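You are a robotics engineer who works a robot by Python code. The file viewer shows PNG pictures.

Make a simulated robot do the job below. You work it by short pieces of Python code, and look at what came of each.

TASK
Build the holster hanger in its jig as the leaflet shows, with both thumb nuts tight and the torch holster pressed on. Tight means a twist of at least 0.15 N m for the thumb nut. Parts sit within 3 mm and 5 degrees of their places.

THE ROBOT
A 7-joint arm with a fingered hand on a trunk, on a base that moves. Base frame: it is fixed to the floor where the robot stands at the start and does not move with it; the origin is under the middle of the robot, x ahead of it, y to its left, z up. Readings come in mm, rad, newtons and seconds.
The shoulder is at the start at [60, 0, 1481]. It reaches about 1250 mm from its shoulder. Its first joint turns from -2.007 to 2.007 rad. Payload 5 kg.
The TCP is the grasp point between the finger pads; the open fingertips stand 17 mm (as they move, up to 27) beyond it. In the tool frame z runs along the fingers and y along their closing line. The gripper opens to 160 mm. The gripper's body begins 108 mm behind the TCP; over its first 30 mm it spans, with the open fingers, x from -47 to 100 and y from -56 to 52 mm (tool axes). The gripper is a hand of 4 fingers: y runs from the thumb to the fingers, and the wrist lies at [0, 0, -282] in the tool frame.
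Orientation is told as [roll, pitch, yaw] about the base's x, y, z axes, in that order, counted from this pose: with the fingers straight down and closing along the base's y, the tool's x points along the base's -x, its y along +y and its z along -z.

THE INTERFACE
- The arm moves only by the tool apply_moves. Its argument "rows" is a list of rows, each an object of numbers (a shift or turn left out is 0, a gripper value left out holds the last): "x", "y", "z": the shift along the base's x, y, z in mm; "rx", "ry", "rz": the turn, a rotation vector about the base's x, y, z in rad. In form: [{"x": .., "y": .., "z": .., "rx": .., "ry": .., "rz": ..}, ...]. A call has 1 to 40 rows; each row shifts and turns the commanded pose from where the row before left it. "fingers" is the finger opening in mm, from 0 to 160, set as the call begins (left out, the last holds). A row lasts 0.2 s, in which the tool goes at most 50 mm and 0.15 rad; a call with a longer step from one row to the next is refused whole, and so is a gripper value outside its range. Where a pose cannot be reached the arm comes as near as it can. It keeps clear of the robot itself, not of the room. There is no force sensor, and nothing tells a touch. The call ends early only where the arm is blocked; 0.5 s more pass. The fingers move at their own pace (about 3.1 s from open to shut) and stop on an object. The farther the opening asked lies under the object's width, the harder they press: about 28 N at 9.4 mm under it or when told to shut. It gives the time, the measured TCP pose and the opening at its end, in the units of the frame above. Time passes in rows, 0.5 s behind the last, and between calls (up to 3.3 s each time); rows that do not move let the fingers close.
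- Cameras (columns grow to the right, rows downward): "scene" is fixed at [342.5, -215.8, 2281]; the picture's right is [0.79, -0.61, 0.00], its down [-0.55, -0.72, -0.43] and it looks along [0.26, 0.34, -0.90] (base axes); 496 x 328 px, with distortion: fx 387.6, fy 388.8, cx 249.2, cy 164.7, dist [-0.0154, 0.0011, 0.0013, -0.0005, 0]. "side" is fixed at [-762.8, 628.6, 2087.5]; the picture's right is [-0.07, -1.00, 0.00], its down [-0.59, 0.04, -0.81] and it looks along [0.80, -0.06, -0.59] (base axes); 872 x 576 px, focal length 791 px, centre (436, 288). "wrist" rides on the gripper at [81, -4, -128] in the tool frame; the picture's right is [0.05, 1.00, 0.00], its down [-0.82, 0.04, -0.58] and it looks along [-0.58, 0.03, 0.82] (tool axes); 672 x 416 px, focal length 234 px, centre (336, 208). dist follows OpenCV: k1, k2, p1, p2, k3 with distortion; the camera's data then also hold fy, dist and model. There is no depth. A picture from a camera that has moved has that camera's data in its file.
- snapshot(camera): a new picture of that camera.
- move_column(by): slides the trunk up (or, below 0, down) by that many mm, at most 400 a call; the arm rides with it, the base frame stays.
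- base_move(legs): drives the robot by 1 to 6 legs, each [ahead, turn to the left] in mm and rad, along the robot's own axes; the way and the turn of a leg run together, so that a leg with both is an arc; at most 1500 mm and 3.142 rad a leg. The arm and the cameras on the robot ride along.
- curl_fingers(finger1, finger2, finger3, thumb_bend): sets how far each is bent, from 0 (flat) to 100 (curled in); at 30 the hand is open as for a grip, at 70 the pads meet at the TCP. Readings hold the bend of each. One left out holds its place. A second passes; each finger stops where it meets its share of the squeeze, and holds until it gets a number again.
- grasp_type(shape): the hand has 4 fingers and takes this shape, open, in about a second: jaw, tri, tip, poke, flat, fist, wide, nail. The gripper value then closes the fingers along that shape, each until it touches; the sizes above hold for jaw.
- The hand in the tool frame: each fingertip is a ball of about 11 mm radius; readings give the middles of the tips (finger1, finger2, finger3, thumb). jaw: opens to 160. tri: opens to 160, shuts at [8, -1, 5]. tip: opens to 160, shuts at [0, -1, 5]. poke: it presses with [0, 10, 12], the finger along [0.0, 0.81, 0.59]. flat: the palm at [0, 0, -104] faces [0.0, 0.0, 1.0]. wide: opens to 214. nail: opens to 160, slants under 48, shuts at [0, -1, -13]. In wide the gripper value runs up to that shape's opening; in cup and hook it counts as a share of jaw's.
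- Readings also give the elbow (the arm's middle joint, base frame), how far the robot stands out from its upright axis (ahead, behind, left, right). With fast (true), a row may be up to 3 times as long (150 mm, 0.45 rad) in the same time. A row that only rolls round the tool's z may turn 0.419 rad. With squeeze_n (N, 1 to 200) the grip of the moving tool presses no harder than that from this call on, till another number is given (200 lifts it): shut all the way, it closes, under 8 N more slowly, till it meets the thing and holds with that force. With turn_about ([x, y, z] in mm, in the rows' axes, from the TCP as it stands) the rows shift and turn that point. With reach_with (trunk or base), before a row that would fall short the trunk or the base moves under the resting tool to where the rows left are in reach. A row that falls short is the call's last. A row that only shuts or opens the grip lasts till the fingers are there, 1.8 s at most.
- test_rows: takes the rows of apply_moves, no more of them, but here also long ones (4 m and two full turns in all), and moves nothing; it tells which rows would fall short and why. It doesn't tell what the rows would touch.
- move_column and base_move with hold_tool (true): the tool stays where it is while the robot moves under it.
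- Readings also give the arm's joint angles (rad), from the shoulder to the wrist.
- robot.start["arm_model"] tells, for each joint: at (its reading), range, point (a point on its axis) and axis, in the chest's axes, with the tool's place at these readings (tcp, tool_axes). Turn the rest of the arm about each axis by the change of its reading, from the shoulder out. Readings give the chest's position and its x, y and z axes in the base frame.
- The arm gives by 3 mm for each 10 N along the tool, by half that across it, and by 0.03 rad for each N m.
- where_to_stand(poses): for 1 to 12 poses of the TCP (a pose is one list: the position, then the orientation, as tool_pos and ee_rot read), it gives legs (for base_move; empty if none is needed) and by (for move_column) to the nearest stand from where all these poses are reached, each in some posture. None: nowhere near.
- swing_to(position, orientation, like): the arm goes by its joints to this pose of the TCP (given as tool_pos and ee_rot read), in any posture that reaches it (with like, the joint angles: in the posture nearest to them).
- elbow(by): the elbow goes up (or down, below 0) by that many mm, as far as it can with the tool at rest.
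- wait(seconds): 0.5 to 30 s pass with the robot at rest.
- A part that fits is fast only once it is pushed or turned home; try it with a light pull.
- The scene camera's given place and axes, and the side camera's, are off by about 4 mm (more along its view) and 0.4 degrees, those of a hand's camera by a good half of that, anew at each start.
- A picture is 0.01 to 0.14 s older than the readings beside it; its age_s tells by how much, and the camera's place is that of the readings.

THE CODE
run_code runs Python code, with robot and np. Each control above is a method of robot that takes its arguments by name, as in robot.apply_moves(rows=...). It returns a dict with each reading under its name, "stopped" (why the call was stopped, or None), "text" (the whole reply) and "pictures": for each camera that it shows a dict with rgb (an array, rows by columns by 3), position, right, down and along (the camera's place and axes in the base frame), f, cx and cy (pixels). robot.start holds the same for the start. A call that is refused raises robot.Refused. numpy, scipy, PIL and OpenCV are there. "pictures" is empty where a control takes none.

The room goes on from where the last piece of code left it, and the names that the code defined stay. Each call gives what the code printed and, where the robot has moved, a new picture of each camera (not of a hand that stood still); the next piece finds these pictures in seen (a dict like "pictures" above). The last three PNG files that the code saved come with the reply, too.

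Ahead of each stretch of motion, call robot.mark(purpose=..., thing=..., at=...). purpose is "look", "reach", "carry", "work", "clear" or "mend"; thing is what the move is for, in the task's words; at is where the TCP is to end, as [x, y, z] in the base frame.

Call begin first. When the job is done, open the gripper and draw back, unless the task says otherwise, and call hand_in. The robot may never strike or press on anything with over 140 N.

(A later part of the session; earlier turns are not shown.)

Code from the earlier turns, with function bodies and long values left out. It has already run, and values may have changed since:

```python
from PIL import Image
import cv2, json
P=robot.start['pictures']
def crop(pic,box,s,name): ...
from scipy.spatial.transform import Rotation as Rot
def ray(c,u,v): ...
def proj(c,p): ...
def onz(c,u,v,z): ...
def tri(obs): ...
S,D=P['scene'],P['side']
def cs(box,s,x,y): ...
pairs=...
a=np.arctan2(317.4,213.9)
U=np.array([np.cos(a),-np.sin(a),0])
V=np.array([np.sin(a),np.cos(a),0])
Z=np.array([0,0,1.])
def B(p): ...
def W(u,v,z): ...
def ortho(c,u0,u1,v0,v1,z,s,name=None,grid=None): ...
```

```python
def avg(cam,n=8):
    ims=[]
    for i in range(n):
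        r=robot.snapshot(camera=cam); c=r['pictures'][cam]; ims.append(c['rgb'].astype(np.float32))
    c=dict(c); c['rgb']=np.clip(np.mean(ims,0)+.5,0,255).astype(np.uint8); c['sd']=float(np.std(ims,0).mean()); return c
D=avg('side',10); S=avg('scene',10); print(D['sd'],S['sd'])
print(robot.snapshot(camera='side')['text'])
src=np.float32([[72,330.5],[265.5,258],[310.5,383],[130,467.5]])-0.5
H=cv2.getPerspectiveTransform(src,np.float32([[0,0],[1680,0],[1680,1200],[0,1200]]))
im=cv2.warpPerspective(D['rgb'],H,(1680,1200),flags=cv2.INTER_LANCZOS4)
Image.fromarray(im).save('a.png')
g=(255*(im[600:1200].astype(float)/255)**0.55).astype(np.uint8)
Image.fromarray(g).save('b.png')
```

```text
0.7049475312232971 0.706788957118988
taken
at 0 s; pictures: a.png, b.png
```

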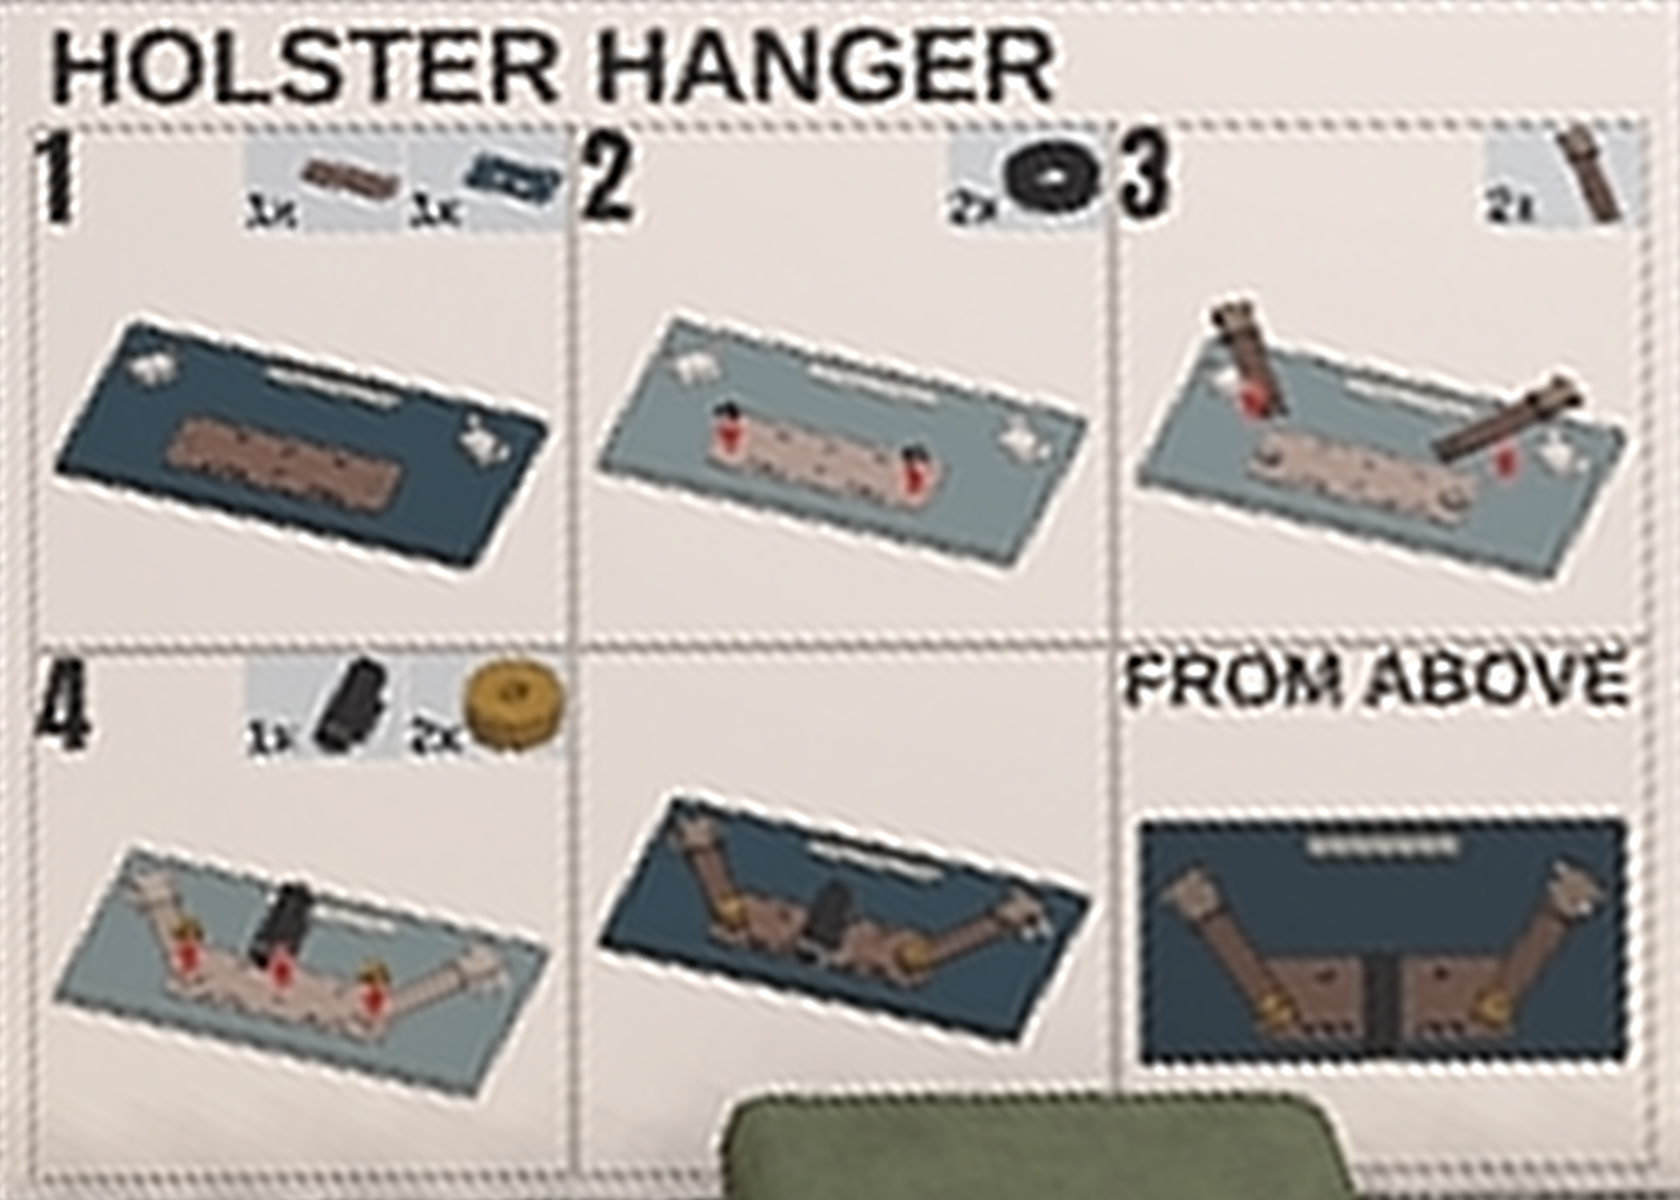

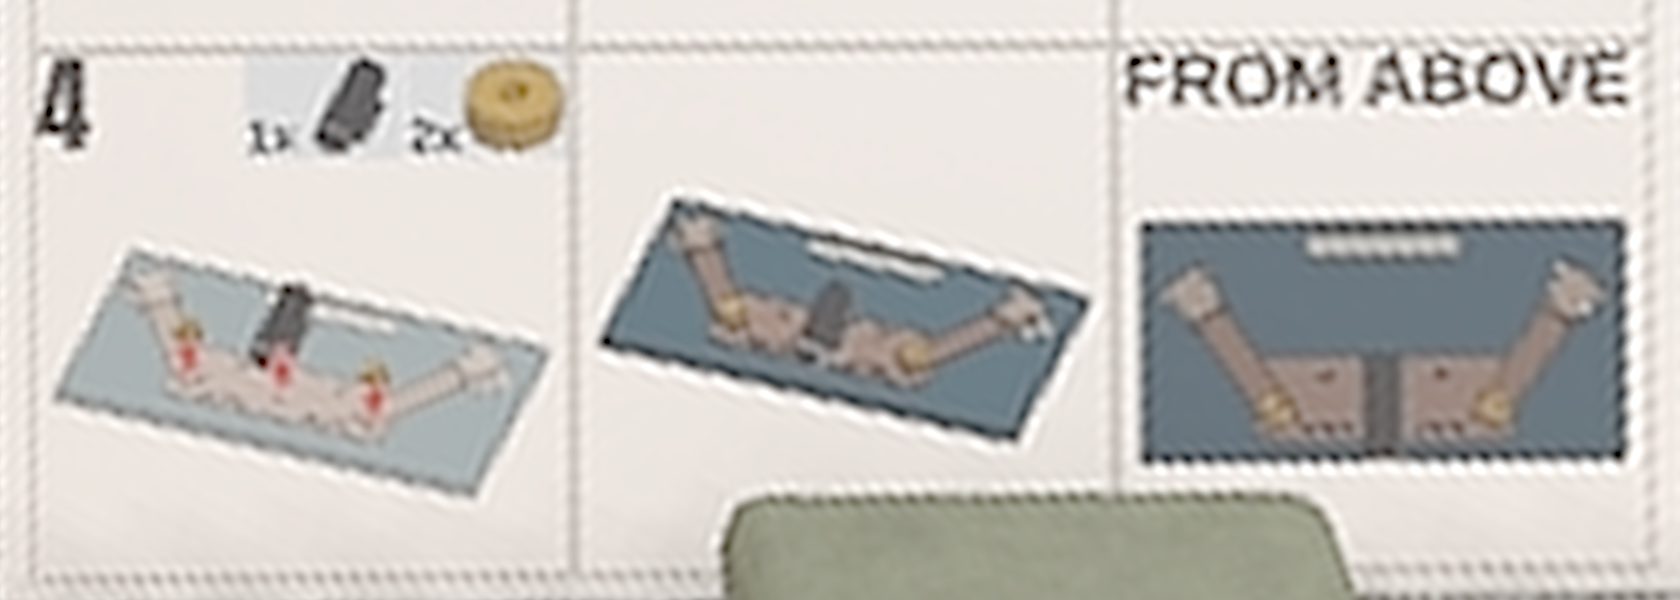

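```python
R0=np.diag([-1.,1,-1])
def Rof(rpy): return Rot.from_euler('xyz',rpy).as_matrix()@R0
def rpyof(R): return Rot.from_matrix(R@R0.T).as_euler('xyz')
YV=np.arctan2(V[1],V[0])
def Ry(deg): # tool straight down; deg counted from the bench's normal
    return Rof([0,0,YV+np.radians(deg)])
last=robot.start; LOG=[]; 
cmd={'p':np.array(last['tool_pos'],float),'R':Rof([0,0,0])}
def note(r,quiet=False):
    global last
    last=r; LOG.append(r)
    if not quiet:
        R=Rof(r['ee_rot']); e=Rot.from_matrix(R@cmd['R'].T).as_rotvec()
        print('t',r['clock'],'stop',r['stopped'],'| B',B(r['tool_pos']),'yawB %.1f'%np.degrees(r['ee_rot'][2]-YV),'err',B(np.array(r['tool_pos'])-cmd['p']),'mrad',B(e*1000),'grip',r['grip_width'],'q',r['joint angles'])
    return r
def rows_to(way,vmax=45,wmax=0.14,ease=True,p0=None,Rs=None):
    # way: list of (p, rotvec increment from the way point before); corners are rounded by smoothing
    p=cmd['p'] if p0 is None else p0
    seg=[]
    for q,w in way:
        q=np.array(q,float); w=np.array(w,float)
        seg.append((q-p,w,max(np.linalg.norm(q-p)/vmax,np.linalg.norm(w)/wmax,1e-6))); p=q
    T=sum(s[2] for s in seg); n=int(np.ceil(T))
    wts=np.ones(n)
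    if ease and T>2.0:
        n=int(np.ceil(T+1.1)); wts=np.ones(n); wts[0]=.5; wts[-1]=.4
    ts=np.concatenate([[0],np.cumsum(wts)])/wts.sum()*T
    def at(t):
        dp=np.zeros(3); R=Rot.identity()
        for d,w,L in seg:
            f=min(max(t/L,0),1); dp=dp+d*f; R=Rot.from_rotvec(w*f)*R; t-=L
        return dp,R
    rows=[]; a=at(0)
    for t in ts[1:]:
        b=at(t+1e-9); d=b[0]-a[0]; w=(b[1]*a[1].inv()).as_rotvec(); a=b
        rows.append(dict(x=float(d[0]),y=float(d[1]),z=float(d[2]),rx=float(w[0]),ry=float(w[1]),rz=float(w[2])))
    return rows
def run(rows,quiet=False,**kw):
    r=robot.apply_moves(rows=rows,**kw)
    for x in rows:
        cmd['p']=cmd['p']+[x.get('x',0),x.get('y',0),x.get('z',0)]
        cmd['R']=Rot.from_rotvec([x.get('rx',0),x.get('ry',0),x.get('rz',0)]).as_matrix()@cmd['R']
    if r['stopped']: print('STOPPED',r['text'])
    return note(r,quiet)
def resync(r=None):
    r=r or last; cmd['p']=np.array(r['tool_pos'],float); cmd['R']=Rof(r['ee_rot'])
def rz(deg): return np.array([0,0,np.radians(deg)])
def drive_sim(legs,hand):
    x=y=h=0;out=[]
    for L,t in legs:
        for i in range(50):
            x+=L/50*np.cos(h+t/100); y+=L/50*np.sin(h+t/100); h+=t/50
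            out.append([*B([x,y,0])[:2],np.degrees(h),*B([x+hand[0]*np.cos(h)-hand[1]*np.sin(h),y+hand[0]*np.sin(h)+hand[1]*np.cos(h),0])[:2]])
    return np.array(out)
from scipy.optimize import least_squares
f=lambda z:drive_sim([[80,z[0]],[z[1],0],[80,np.radians(15)-z[0]]],(403,488))[-1,:2]-[490,180]
z=least_squares(f,[-.7,380]).x; legs=[[80,float(z[0])],[float(z[1]),0],[80,float(np.radians(15)-z[0])]]; print(legs)
o=drive_sim(legs,(403,488)); print(o[::15],o.max(0))
rows=rows_to([([403,488,1200],rz(19))])
print(robot.test_rows(rows=rows)['text'])
```

```text
[[80, -0.7523434926080059], [378.19734486865764, 0], [80, 1.0141428804071553]]
[[   0.9    1.3   -0.9 -169.4  610.9]
 [  16.7   19.3  -13.8  -12.9  651.5]
 [  36.1   33.3  -26.7  148.8  656.1]
 [  58.2   42.6  -39.7  307.4  624.4]
 [ 145.5   62.8  -43.1  429.2  628.6]
 [ 256.1   88.2  -43.1  539.8  653.9]
 [ 366.7  113.5  -43.1  650.4  679.3]
 [ 442.2  131.5  -36.1  655.2  727.5]
 [ 463.2  142.9  -18.7  487.8  775.3]
 [ 479.8  160.1   -1.3  313.9  770.9]] [490.  180.   15.  716.7 779.9]
every row is in reach
fingertips at the last pose, as now bent (base frame): [[345.0, 563.0, 1194.0], [374.0, 573.0, 1194.0], [402.0, 583.0, 1194.0], [433.0, 401.0, 1197.0]]
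at 0 s; pictures: scene, wrist, side
```

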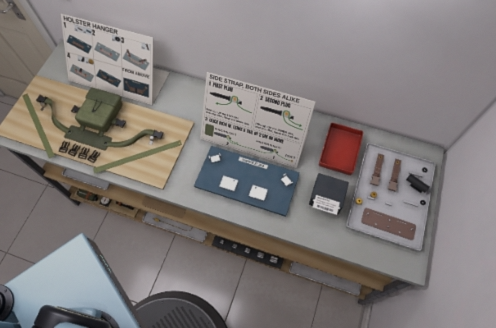

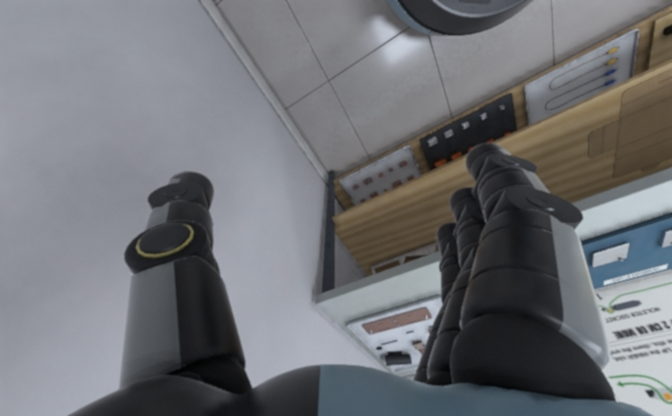

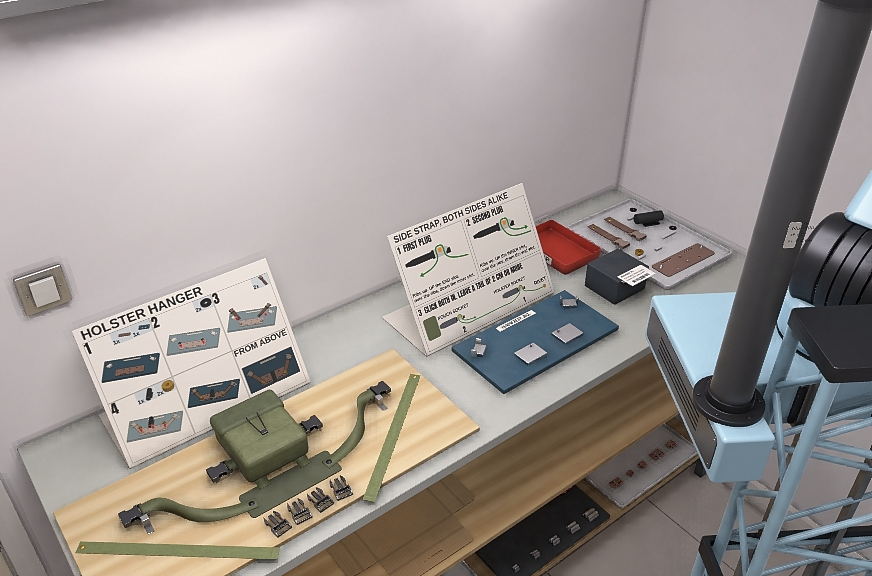

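```python
robot.mark(purpose='reach',thing='hanger plate (drive up to the bench, hand passing over the jig)',at=[float(x) for x in W(160,720,950)])
r=run(rows,fingers=100)
print(r['text'])
```

```text
t 5.0 stop None | B [-178.8  605.  1202.6] yawB -15.0 err [ 0.7 -1.9  2.6] mrad [-0.3 -1.   0.4] grip 100.6 q [-1.038, 0.627, -0.094, 1.993, 0.106, 0.527, -1.033]
clock: 5.0
tool_pos: [401.8, 486.4, 1202.6]
ee_rot: [-0.001, 0.0, 0.332]
grip_width: 100.6
shape: jaw
bend: [45.0, 45.0, 45.0, 44.0]
fingertips: [[30.7, 59.7, 6.6], [0.7, 60.2, 5.8], [-30.1, 60.7, 6.6], [0.3, -62.3, 4.4]]
joint angles: [-1.038, 0.627, -0.094, 1.993, 0.106, 0.527, -1.033]
elbow: [231.0, 278.7, 1861.6]
joints allow a turn about the tool's z of: [4.887, -2.967]
trunk travel left (down, up): [-836.0, 154.0]
robot x, y, heading: [0.3, -2.1, -0.004]
stands out: [468.0, 310.0, 587.0, 350.0]
chest position: [-0.2, 0.8, 1481.4]
chest axes: [[1.0, 0.0, 0.0], [0.0, 1.0, -0.0004], [0.0, 0.0004, 1.0]]
at 5 s; pictures: scene, wrist, side
```

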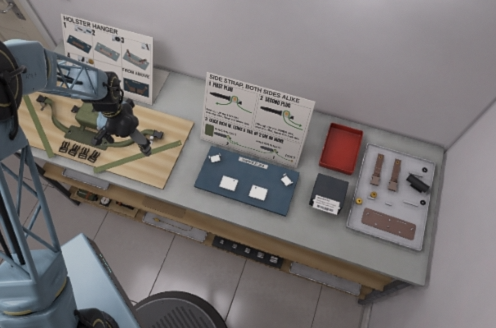

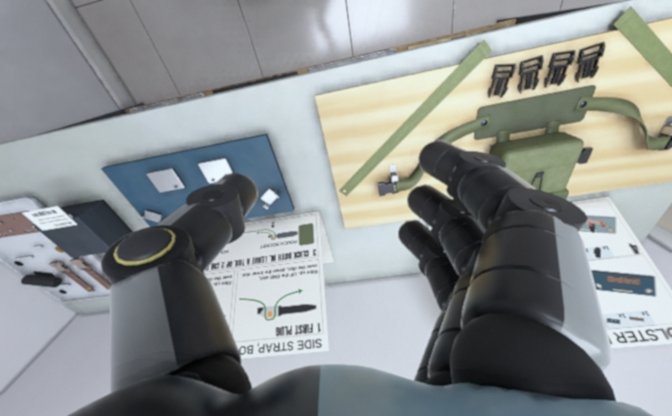

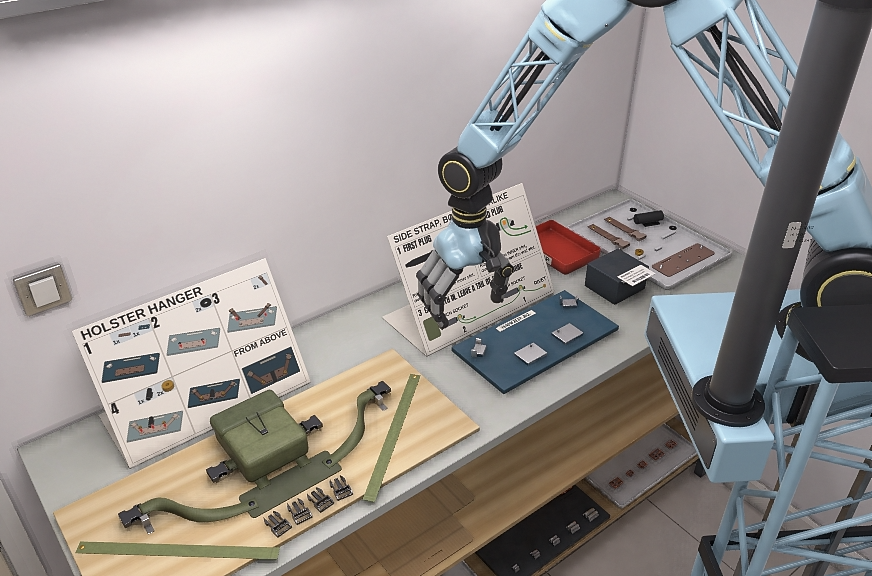

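```python
print(tri([(S,82,233),(D,652,297)]))
crop(seen['side'],(400,130,560,350),5,'a.png')
for z in (1250,1300,1350,1400): print(z,onz(S,82,233,z),onz(S,150,328,z),onz(S,0,289,z))
```

```text
(array([ 174.9,  232.2, 1362.9]), [array([-0. ,  0.3]), array([-0.3, -0.2])])
1250 [ 154.6  288.  1250. ] [ 177.8  -29.7 1250. ] [ -81.7  283.9 1250. ]
1300 [ 163.7  263.6 1300. ] [ 185.8  -38.7 1300. ] [ -61.1  259.6 1300. ]
1350 [ 172.8  239.1 1350. ] [ 193.8  -47.7 1350. ] [ -40.5  235.4 1350. ]
1400 [ 182.   214.7 1400. ] [ 201.8  -56.7 1400. ] [ -20.   211.2 1400. ]
at 5 s; pictures: a.png
```

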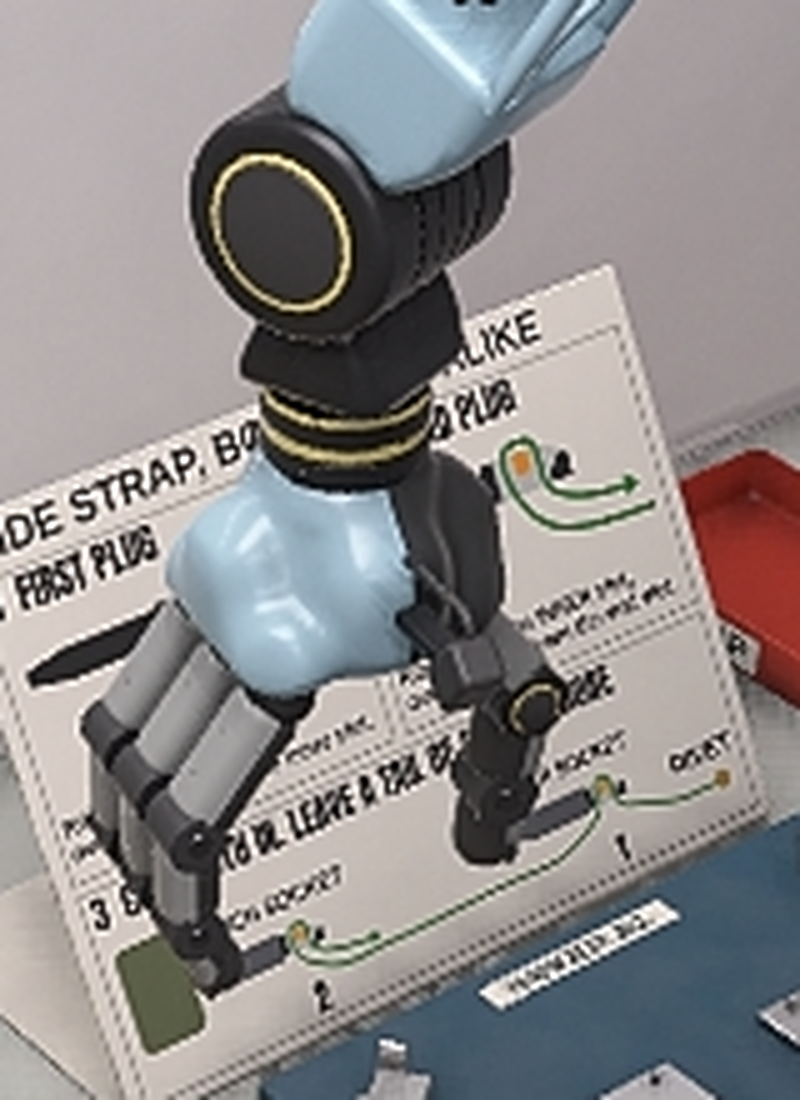

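```python
r=robot.base_move(legs=legs); note(r); print(r['robot x, y, heading'],B([*r['robot x, y, heading'][:2],0]),r['stands out'])
if not r['stopped']:
    r=robot.move_column(by=-250); note(r); resync(); print(r['text'])
```

```text
t 12.2 stop None | B [ 157.3  718.1 1201.3] yawB 0.6 err [336.7 111.2   1.3] mrad [  0.7  -2.1 271.4] grip 100.6 q [-1.045, 0.627, -0.106, 1.993, 0.12, 0.525, -1.047]
[423.5, -307.1, 0.274] [491.3 179.6   0. ] [469.0, 310.0, 587.0, 350.0]
t 15.7 stop None | B [157.4 716.5 952.7] yawB 0.6 err [ 336.8  109.6 -247.3] mrad [  0.9  -1.1 271.4] grip 100.6 q [-1.047, 0.63, -0.105, 1.995, 0.122, 0.522, -1.047]
clock: 15.7
tool_pos: [682.1, 269.9, 952.7]
ee_rot: [-0.001, -0.001, 0.603]
grip_width: 100.6
shape: jaw
bend: [45.0, 45.0, 45.0, 44.0]
fingertips: [[30.7, 59.7, 6.6], [0.7, 60.2, 5.8], [-30.1, 60.7, 6.6], [0.3, -62.3, 4.4]]
joint angles: [-1.047, 0.63, -0.105, 1.995, 0.122, 0.522, -1.047]
elbow: [572.1, 26.7, 1611.1]
trunk travel left (down, up): [-586.0, 404.0]
robot x, y, heading: [423.5, -307.1, 0.274]
stands out: [468.0, 310.0, 587.0, 350.0]
chest position: [426.1, -306.2, 1233.1]
chest axes: [[0.9637, 0.2668, 0.0], [-0.2668, 0.9637, -0.0004], [-0.0001, 0.0004, 1.0]]
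at 16 s; pictures: scene, wrist, side
```

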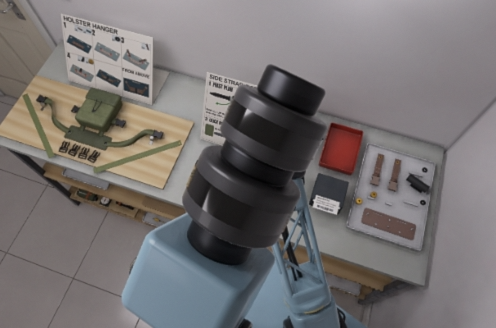

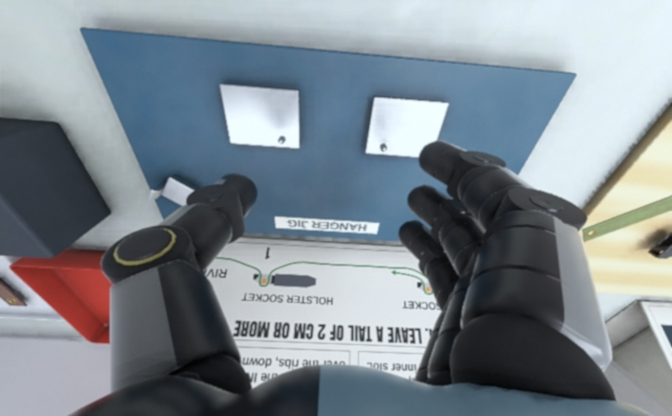

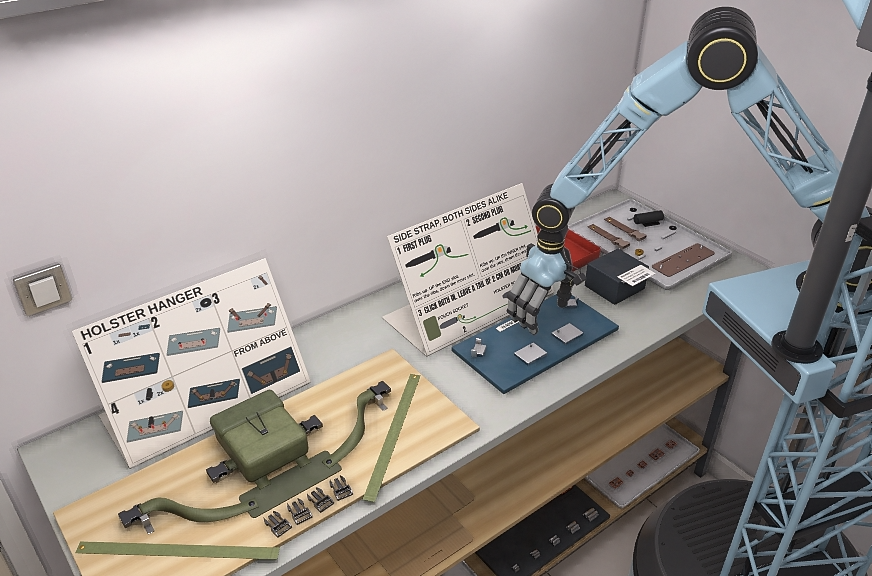

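```python
VW={}
def shot(name,n=4):
    c=avg('wrist',n); c['tp']=np.array(last['tool_pos'],float); c['tR']=Rof(last['ee_rot']); c['tips']=np.array(last['fingertips']); VW[name]=c; return c
c=shot('jig0')
print(np.round(c['tR'].T@(c['position']-c['tp']),2), [np.round(c['tR'].T@c[k]*1000,1) for k in('right','down','along')])
crop(c,(200,70,470,170),6,'a.png')
ortho(c,-50,380,630,880,852,3.5,'b.png',20)
crop(seen['wrist'],(130,120,530,280),4,'c.png')
```

```text
[  79.5   -2.9 -126.4] [array([ 52.1, 998.7,   0.7]), array([-815.2,   43. , -577.7]), array([-577. ,   29.5,  816.3])]
at 16 s; pictures: a.png, b.png, c.png
```

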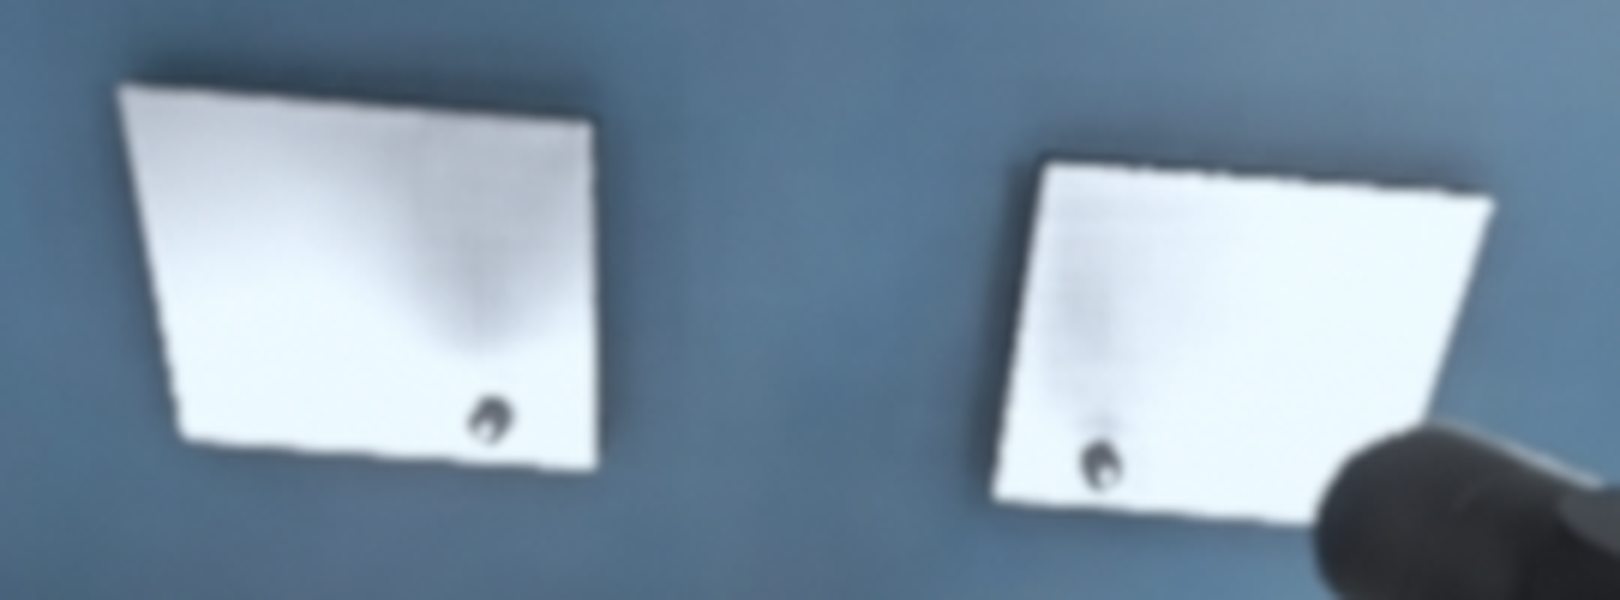

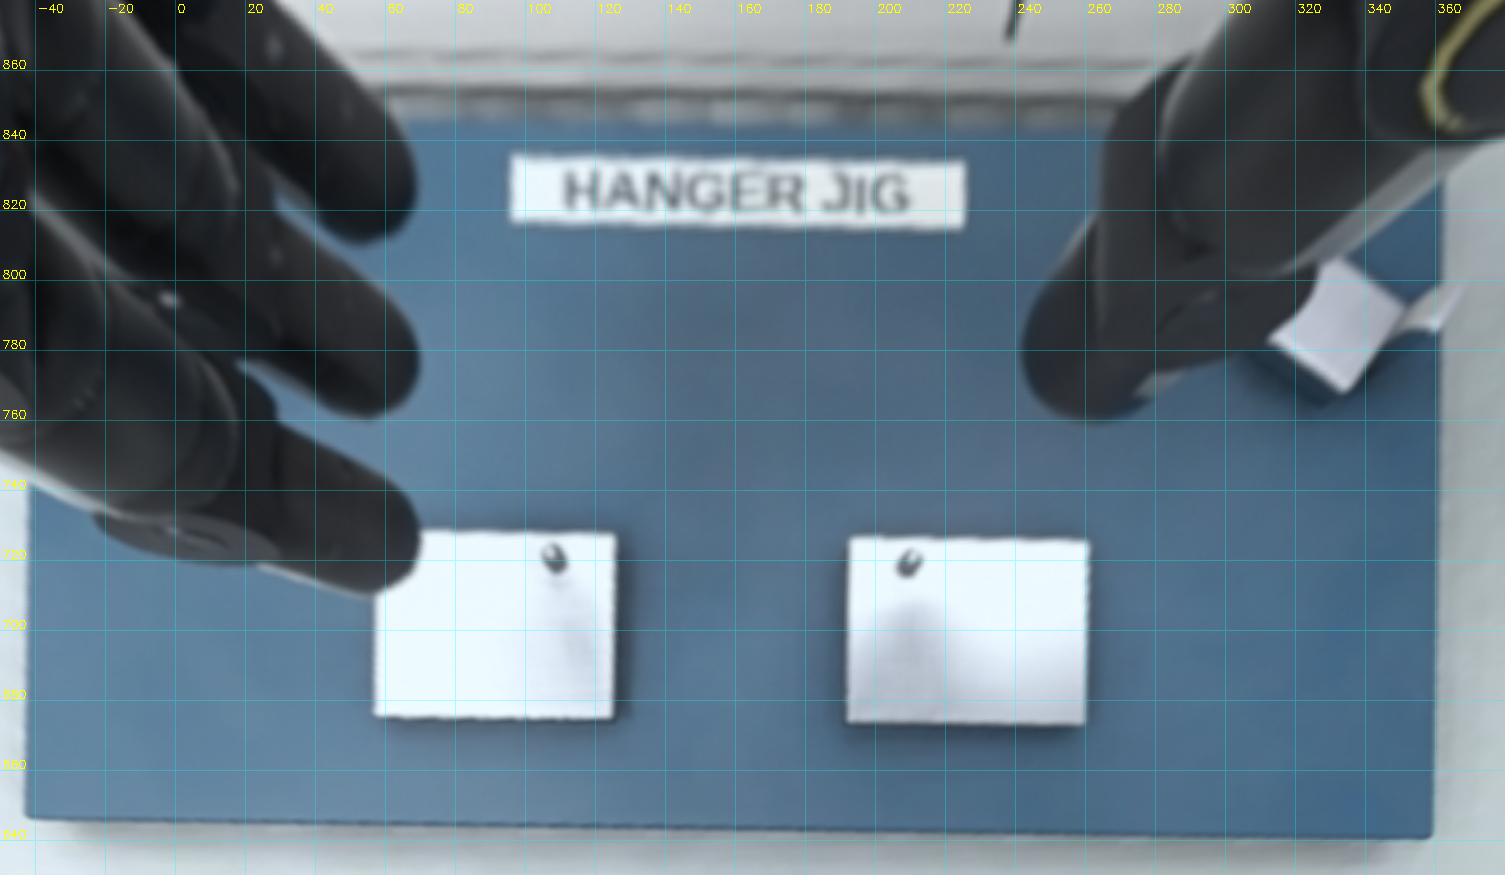

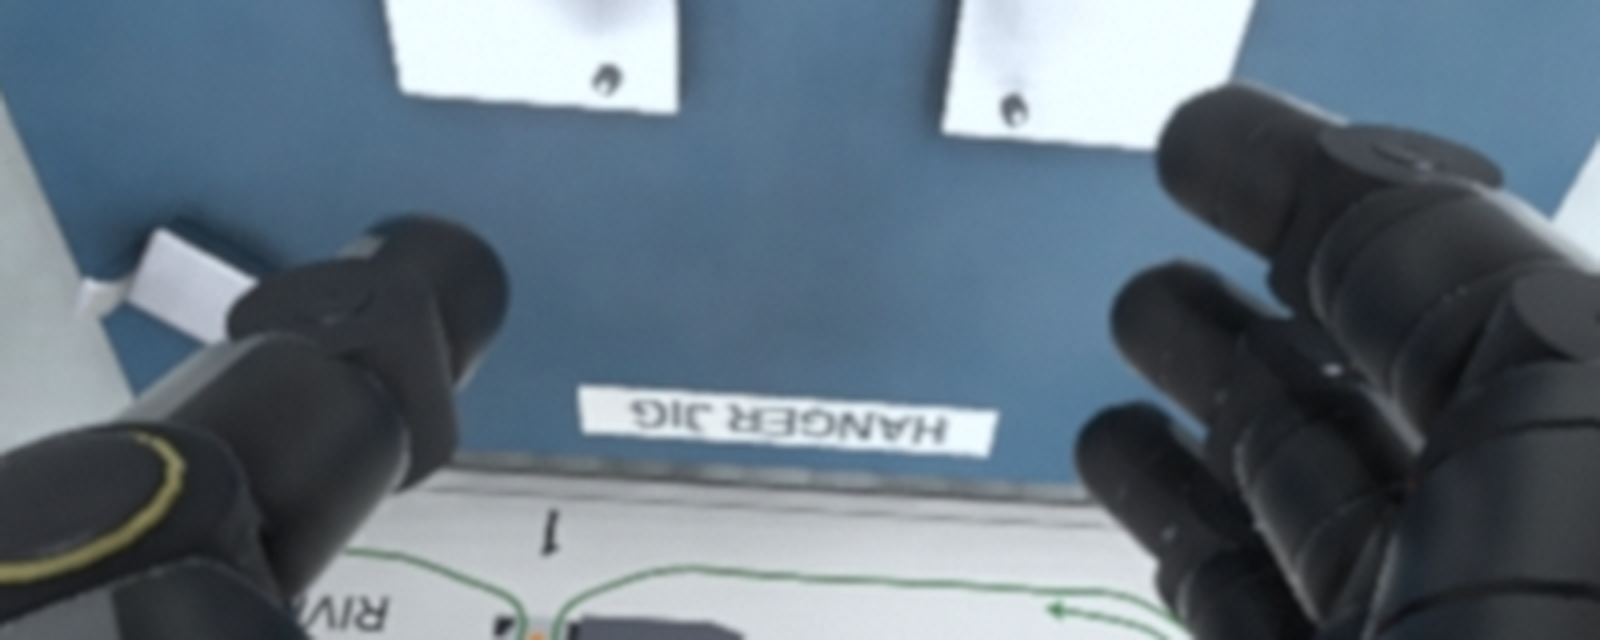

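```python
def mount(r):
    c=r['pictures']['wrist']; R=Rof(r['ee_rot'])
    return np.round(R.T@(c['position']-np.array(r['tool_pos'])),2),[np.round(R.T@c[k]*1000,1) for k in('right','down','along')]
for r in [robot.start]+LOG:
    if 'wrist' in r['pictures']: print(r['tool_pos'],r['pictures']['wrist']['position'],mount(r))
print(VW['jig0']['position'],seen['wrist']['position'])
c1=LOG[0]['pictures']['wrist']; VW['pre']=c1
print(LOG[1]['pictures'].keys())
crop(c1,(90,120,310,240),7,'a.png')
if 'wrist' in LOG[1]['pictures']: VW['drv']=LOG[1]['pictures']['wrist']; crop(VW['drv'],(200,70,470,220),6,'b.png')
crop(VW['jig0'],(60,10,600,130),3,'c.png')
```

```text
[438.8, -402.7, 1100.6] [ 357.  -405.5 1229.5] (array([  81.7,   -2.6, -129. ]), [array([ 49.1, 998.8,   1. ]), array([-815.4,   40.8, -577.4]), array([-576.8,   27.6,  816.4])])
[ 618.1  222.5 1079. ] [ 618.1  222.5 1079. ]
Traceback (most recent call last):
  File "code11", line 8, in <module>
    c1=LOG[0]['pictures']['wrist']; VW['pre']=c1
       ~~~~~~~~~~~~~~~~~~^^^^^^^^^
KeyError: 'wrist'
at 16 s; pictures: none, as the robot has not moved
```

```python
import os
print(os.getcwd(),os.listdir('.'))
```

```text
/workdir/runs/start0 ['now.json', '.link', '.new', 'a.png', '.mark', 'c.png', '.shown', 'printed.txt', 'pics', 'b.png']
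at 16 s; pictures: none, as the robot has not moved
```

```python
L=sorted(os.listdir('pics')); print(len(L),L[:80])
for n in L[:3]: print(n,Image.open('pics/'+n).info if n.endswith('png') else '')
```

```text
80 ['000_scene.json', '000_scene.png', '000_side.json', '000_side.png', '000_wrist.json', '000_wrist.png', '001_scene.json', '001_scene.png', '001_side.json', '001_side.png', '001_wrist.json', '001_wrist.png', '002_side.json', '002_side.png', '003_side.json', '003_side.png', '004_side.json', '004_side.png', '005_side.json', '005_side.png', '006_side.json', '006_side.png', '007_side.json', '007_side.png', '008_side.json', '008_side.png', '009_side.json', '009_side.png', '010_side.json', '010_side.png', '011_side.json', '011_side.png', '012_scene.json', '012_scene.png', '013_scene.json', '013_scene.png', '014_scene.json', '014_scene.png', '015_scene.json', '015_scene.png', '016_scene.json', '016_scene.png', '017_scene.json', '017_scene.png', '018_scene.json', '018_scene.png', '019_scene.json', '019_scene.png', '020_scene.json', '020_scene.png', '021_scene.json', '021_scene.png', '022_side.json', '022_side.png', '024_scene.json', '024_scene.png', '024_side.json', '024_side.png', '024_wrist.json', '024_wrist.png', '026_scene.json', '026_scene.png', '026_side.json', '026_side.png', '026_wrist.json', '026_wrist.png', '029_scene.json', '029_scene.png', '029_side.json', '029_side.png', '029_wrist.json', '029_wrist.png', '030_wrist.json', '030_wrist.png', '031_wrist.json', '031_wrist.png', '032_wrist.json', '032_wrist.png', '033_wrist.json', '033_wrist.png']
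000_scene.json 
000_scene.png {}
000_side.json
at 16 s; pictures: none, as the robot has not moved
```

```python
print(open('pics/026_wrist.json').read())
def loadpic(n):
    c=json.load(open('pics/'+n+'.json'))
    c={k:(np.array(v,float) if isinstance(v,list) else v) for k,v in c.items()}
    c['rgb']=np.array(Image.open('pics/'+n+'.png').convert('RGB')); return c
c1=loadpic('026_wrist'); VW['pre']=c1
crop(c1,(90,120,310,240),7,'a.png')
crop(VW['jig0'],(60,10,600,130),3,'c.png')
```

```text
{"position": [326.2, 460.4, 1330.2], "right": [-0.3745, 0.9273, -0.002], "down": [0.756, 0.3065, 0.5784], "along": [0.5369, 0.2151, -0.8157], "f": 234.4, "cx": 336.0, "cy": 208.0, "age_s": 0.024}
at 16 s; pictures: a.png, c.png
```

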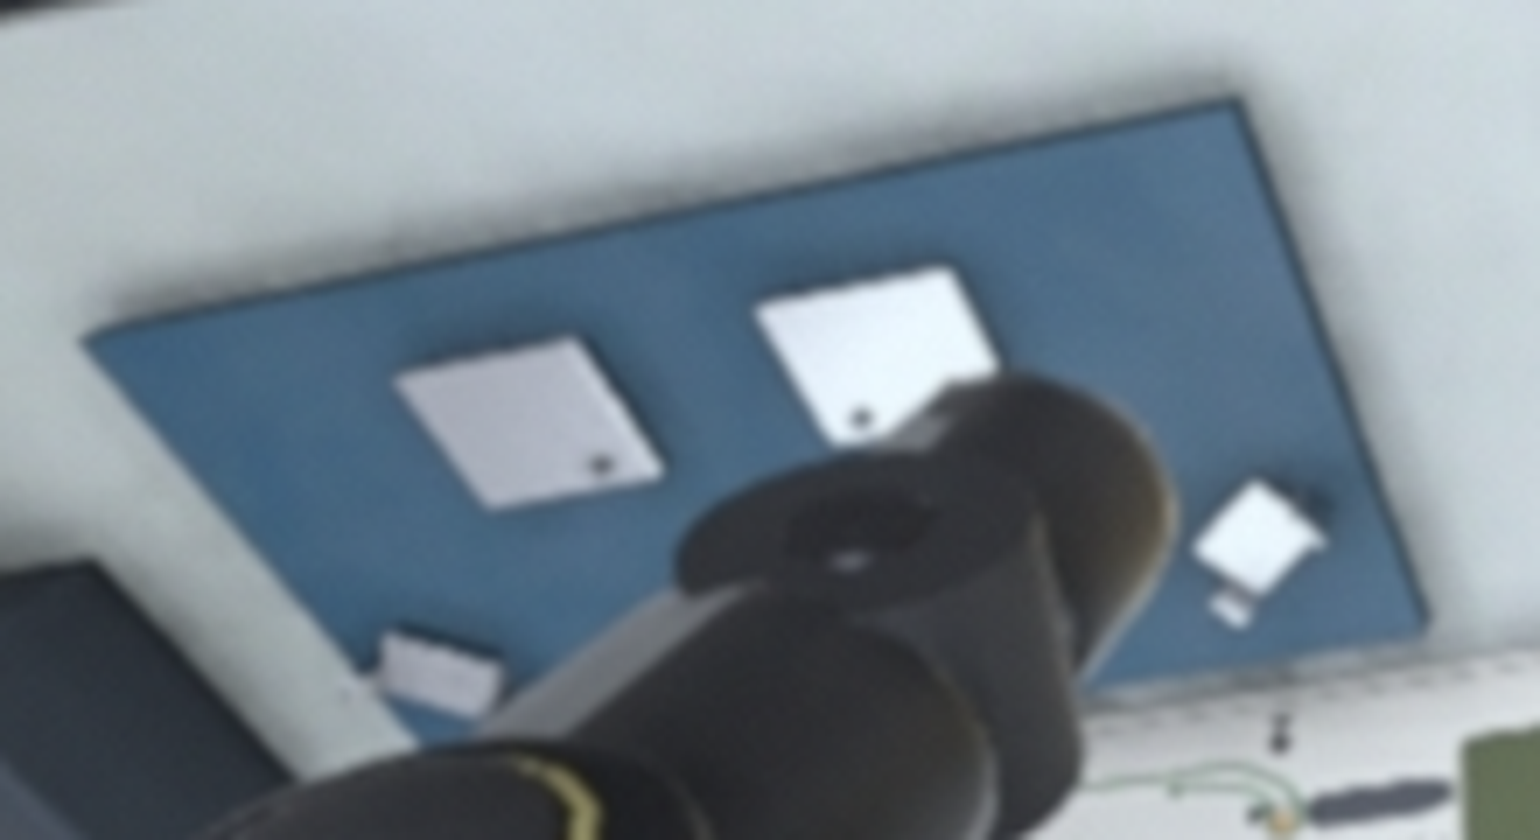

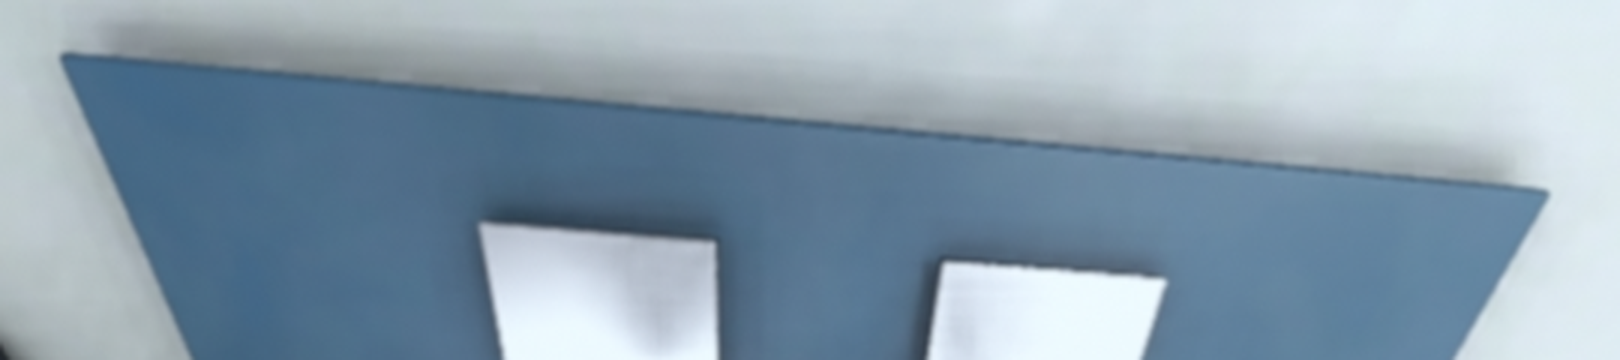

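```python
c0=VW['jig0']
A=lambda x,y:cs((90,120),7,x,y); Bq=lambda x,y:cs((200,70),6,x,y); Cq=lambda x,y:cs((60,10),3,x,y)
for k,(p,q) in {'padR FR':(A(393,379),Bq(117,84)),'padR FL':(A(572,338),Bq(592,123)),'padR BL':(A(664,473),Bq(599,470)),'padR BR':(A(492,510),Bq(182,438)),'padL FR':(A(753,306),Bq(1045,162)),'padL FL':(A(948,266),Bq(1496,199)),
 'pinR':(A(601,465),Bq(491,419)),'pinL':(A(862,417),Bq(1101,464)),'jigFR':(A(82,343),Cq(61,55)),'jigFL':(A(1232,106),Cq(1550,192))}.items():
    x,e=tri([(c1,*p),(c0,*q)]); print(k,B(x),e)
for nm,c,tp,er in (('start',robot.start['pictures']['wrist'],robot.start['tool_pos'],robot.start['ee_rot']),('pre',c1,LOG[0]['tool_pos'],LOG[0]['ee_rot']),('jig0',c0,LOG[-1]['tool_pos'],LOG[-1]['ee_rot'])):
    R=Rof(er); print(nm,R.T@(c['position']-np.array(tp)),[R.T@c[k]*1000 for k in('right','down','along')])
print(c1['position']-robot.start['pictures']['wrist']['position'])
```

```text
padR FR [248.2 669.1 878.7] [array([-0.2, -0.2]), array([0.3, 0.7])]
padR FL [188.6 669.8 875.5] [array([0. , 0.1]), array([-0. , -0.2])]
padR BL [189.1 718.  874.6] [array([-0.1, -0.2]), array([0. , 0.5])]
padR BR [250.6 717.5 875.7] [array([-0.3, -0.6]), array([0.2, 1.6])]
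padL FR [128.7 671.1 876. ] [array([-0.1, -0.1]), array([0. , 0.4])]
padL FL [ 66.7 672.1 873.9] [array([-0.1, -0.1]), array([-0. ,  0.3])]
pinR [204.1 709.9 878.1] [array([-0.1, -0.2]), array([0. , 0.4])]
pinL [114.3 711.2 877.8] [array([-0.1, -0.2]), array([-0. ,  0.6])]
jigFR [340.3 640.8 872.2] [array([-0.4, -0.1]), array([1. , 0.7])]
jigFL [-30.6 646.4 865.6] [array([-0.1, -0.3]), array([-0.3,  0.8])]
start [  81.7   -2.6 -129. ] [array([ 49.1, 998.8,   1. ]), array([-815.4,   40.8, -577.4]), array([-576.8,   27.6,  816.4])]
pre [  79.9   -0.1 -127.6] [array([ 51.8, 998.7,   1. ]), array([-814.6,   42.8, -578.4]), array([-577.7,   29.2,  815.7])]
jig0 [  79.5   -2.9 -126.4] [array([ 52.1, 998.7,   0.7]), array([-815.2,   43. , -577.7]), array([-577. ,   29.5,  816.3])]
[-30.8 865.9 100.7]
at 16 s; pictures: none, as the robot has not moved
```

```python
def yawB(): return np.degrees(rpyof(cmd['R'])[2]-YV)
robot.mark(purpose='reach',thing='hanger plate',at=[float(x) for x in W(730,743,865)])
y0=yawB(); d=-91-y0
rows=rows_to([(W(340,724,1005),rz(d*.33)),(W(590,736,1005),rz(d*.42)),(W(728,743,950),rz(d*.25))])
r=run(rows); c=shot('tray0')
ortho(c,560,940,640,1100,850,2.6,'a.png',20);
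```

```text
t 19.1 stop None | B [728.5 745.1 950. ] yawB -90.6 err [ 0.5  2.1 -0. ] mrad [-4.   2.1  7.2] grip 100.6 q [-0.297, 0.628, -0.454, 2.107, 0.538, 0.524, -0.869]
at 19 s; pictures: scene, wrist, side, a.png
```

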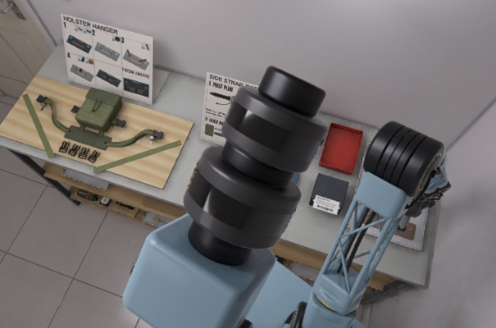

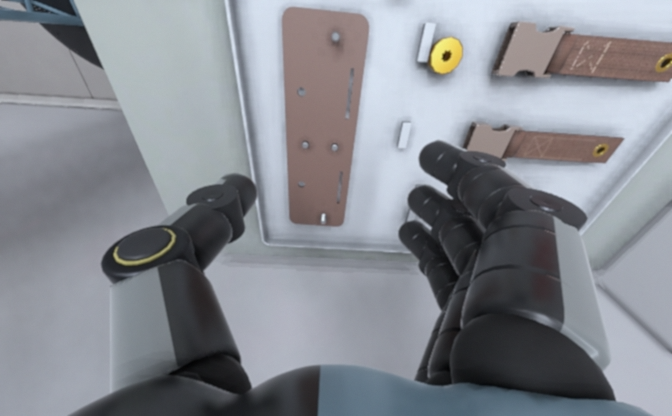

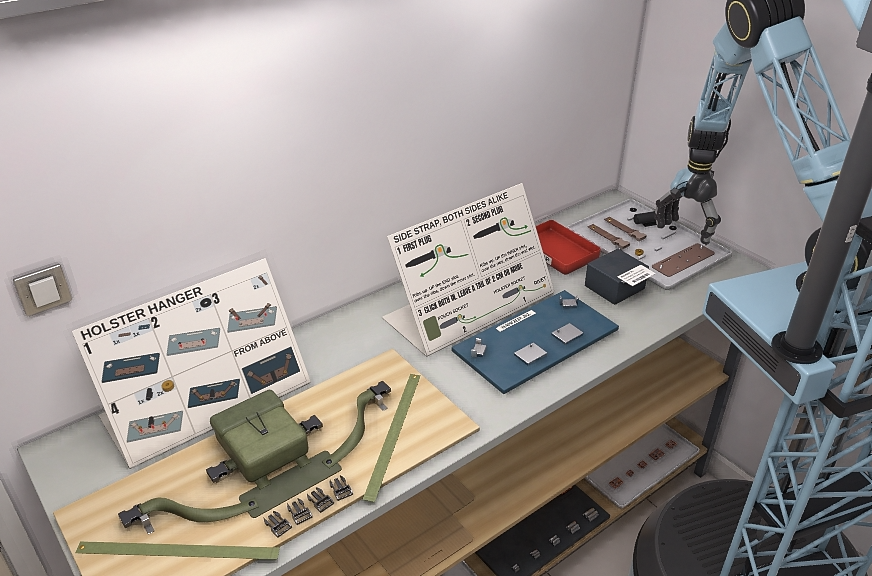

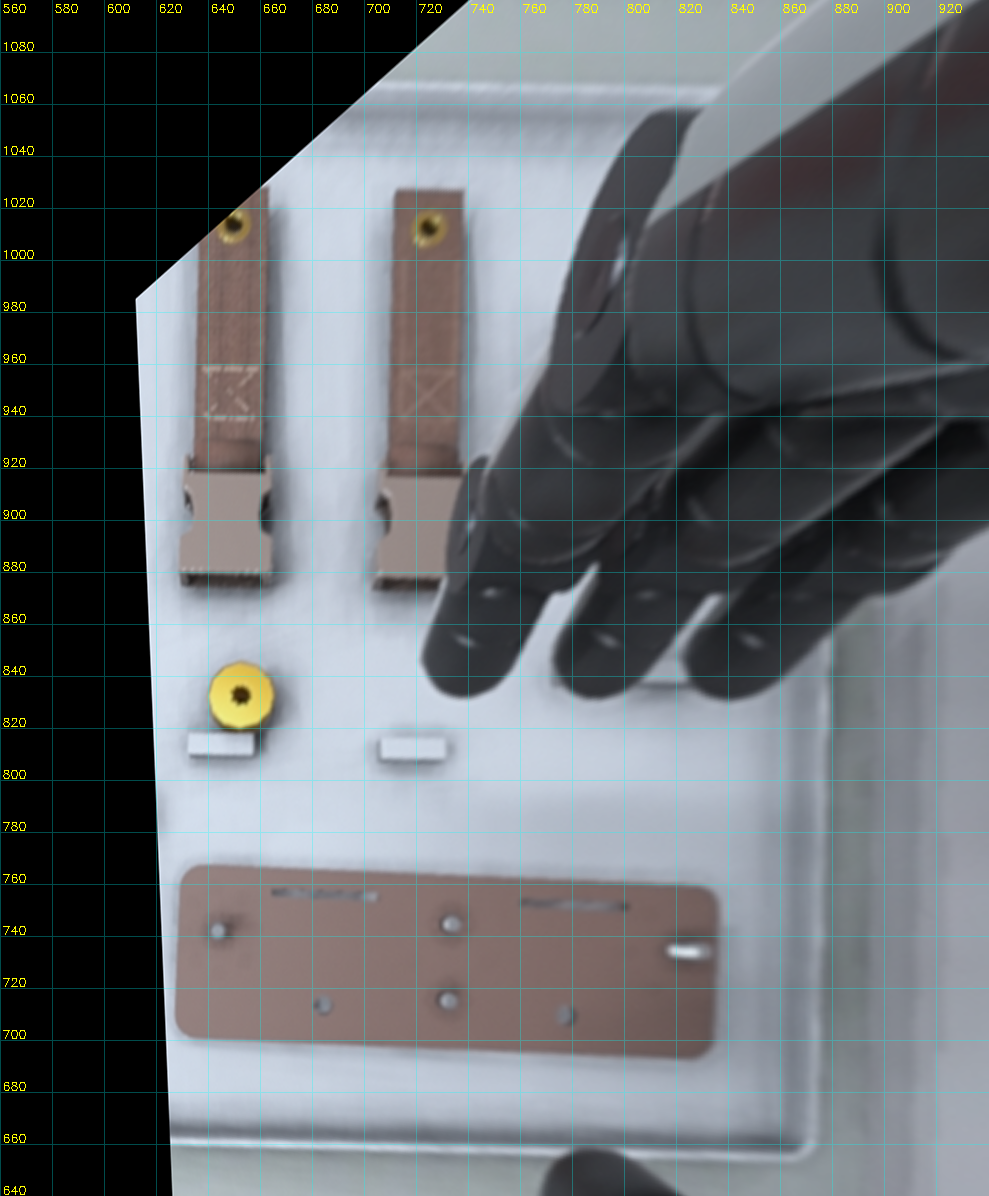

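```python
crop(c,(260,0,400,130),9,'a.png'); crop(c,(260,120,400,250),9,'b.png'); crop(c,(400,0,672,180),5,'c.png')
```

```text
at 19 s; pictures: a.png, b.png, c.png
```

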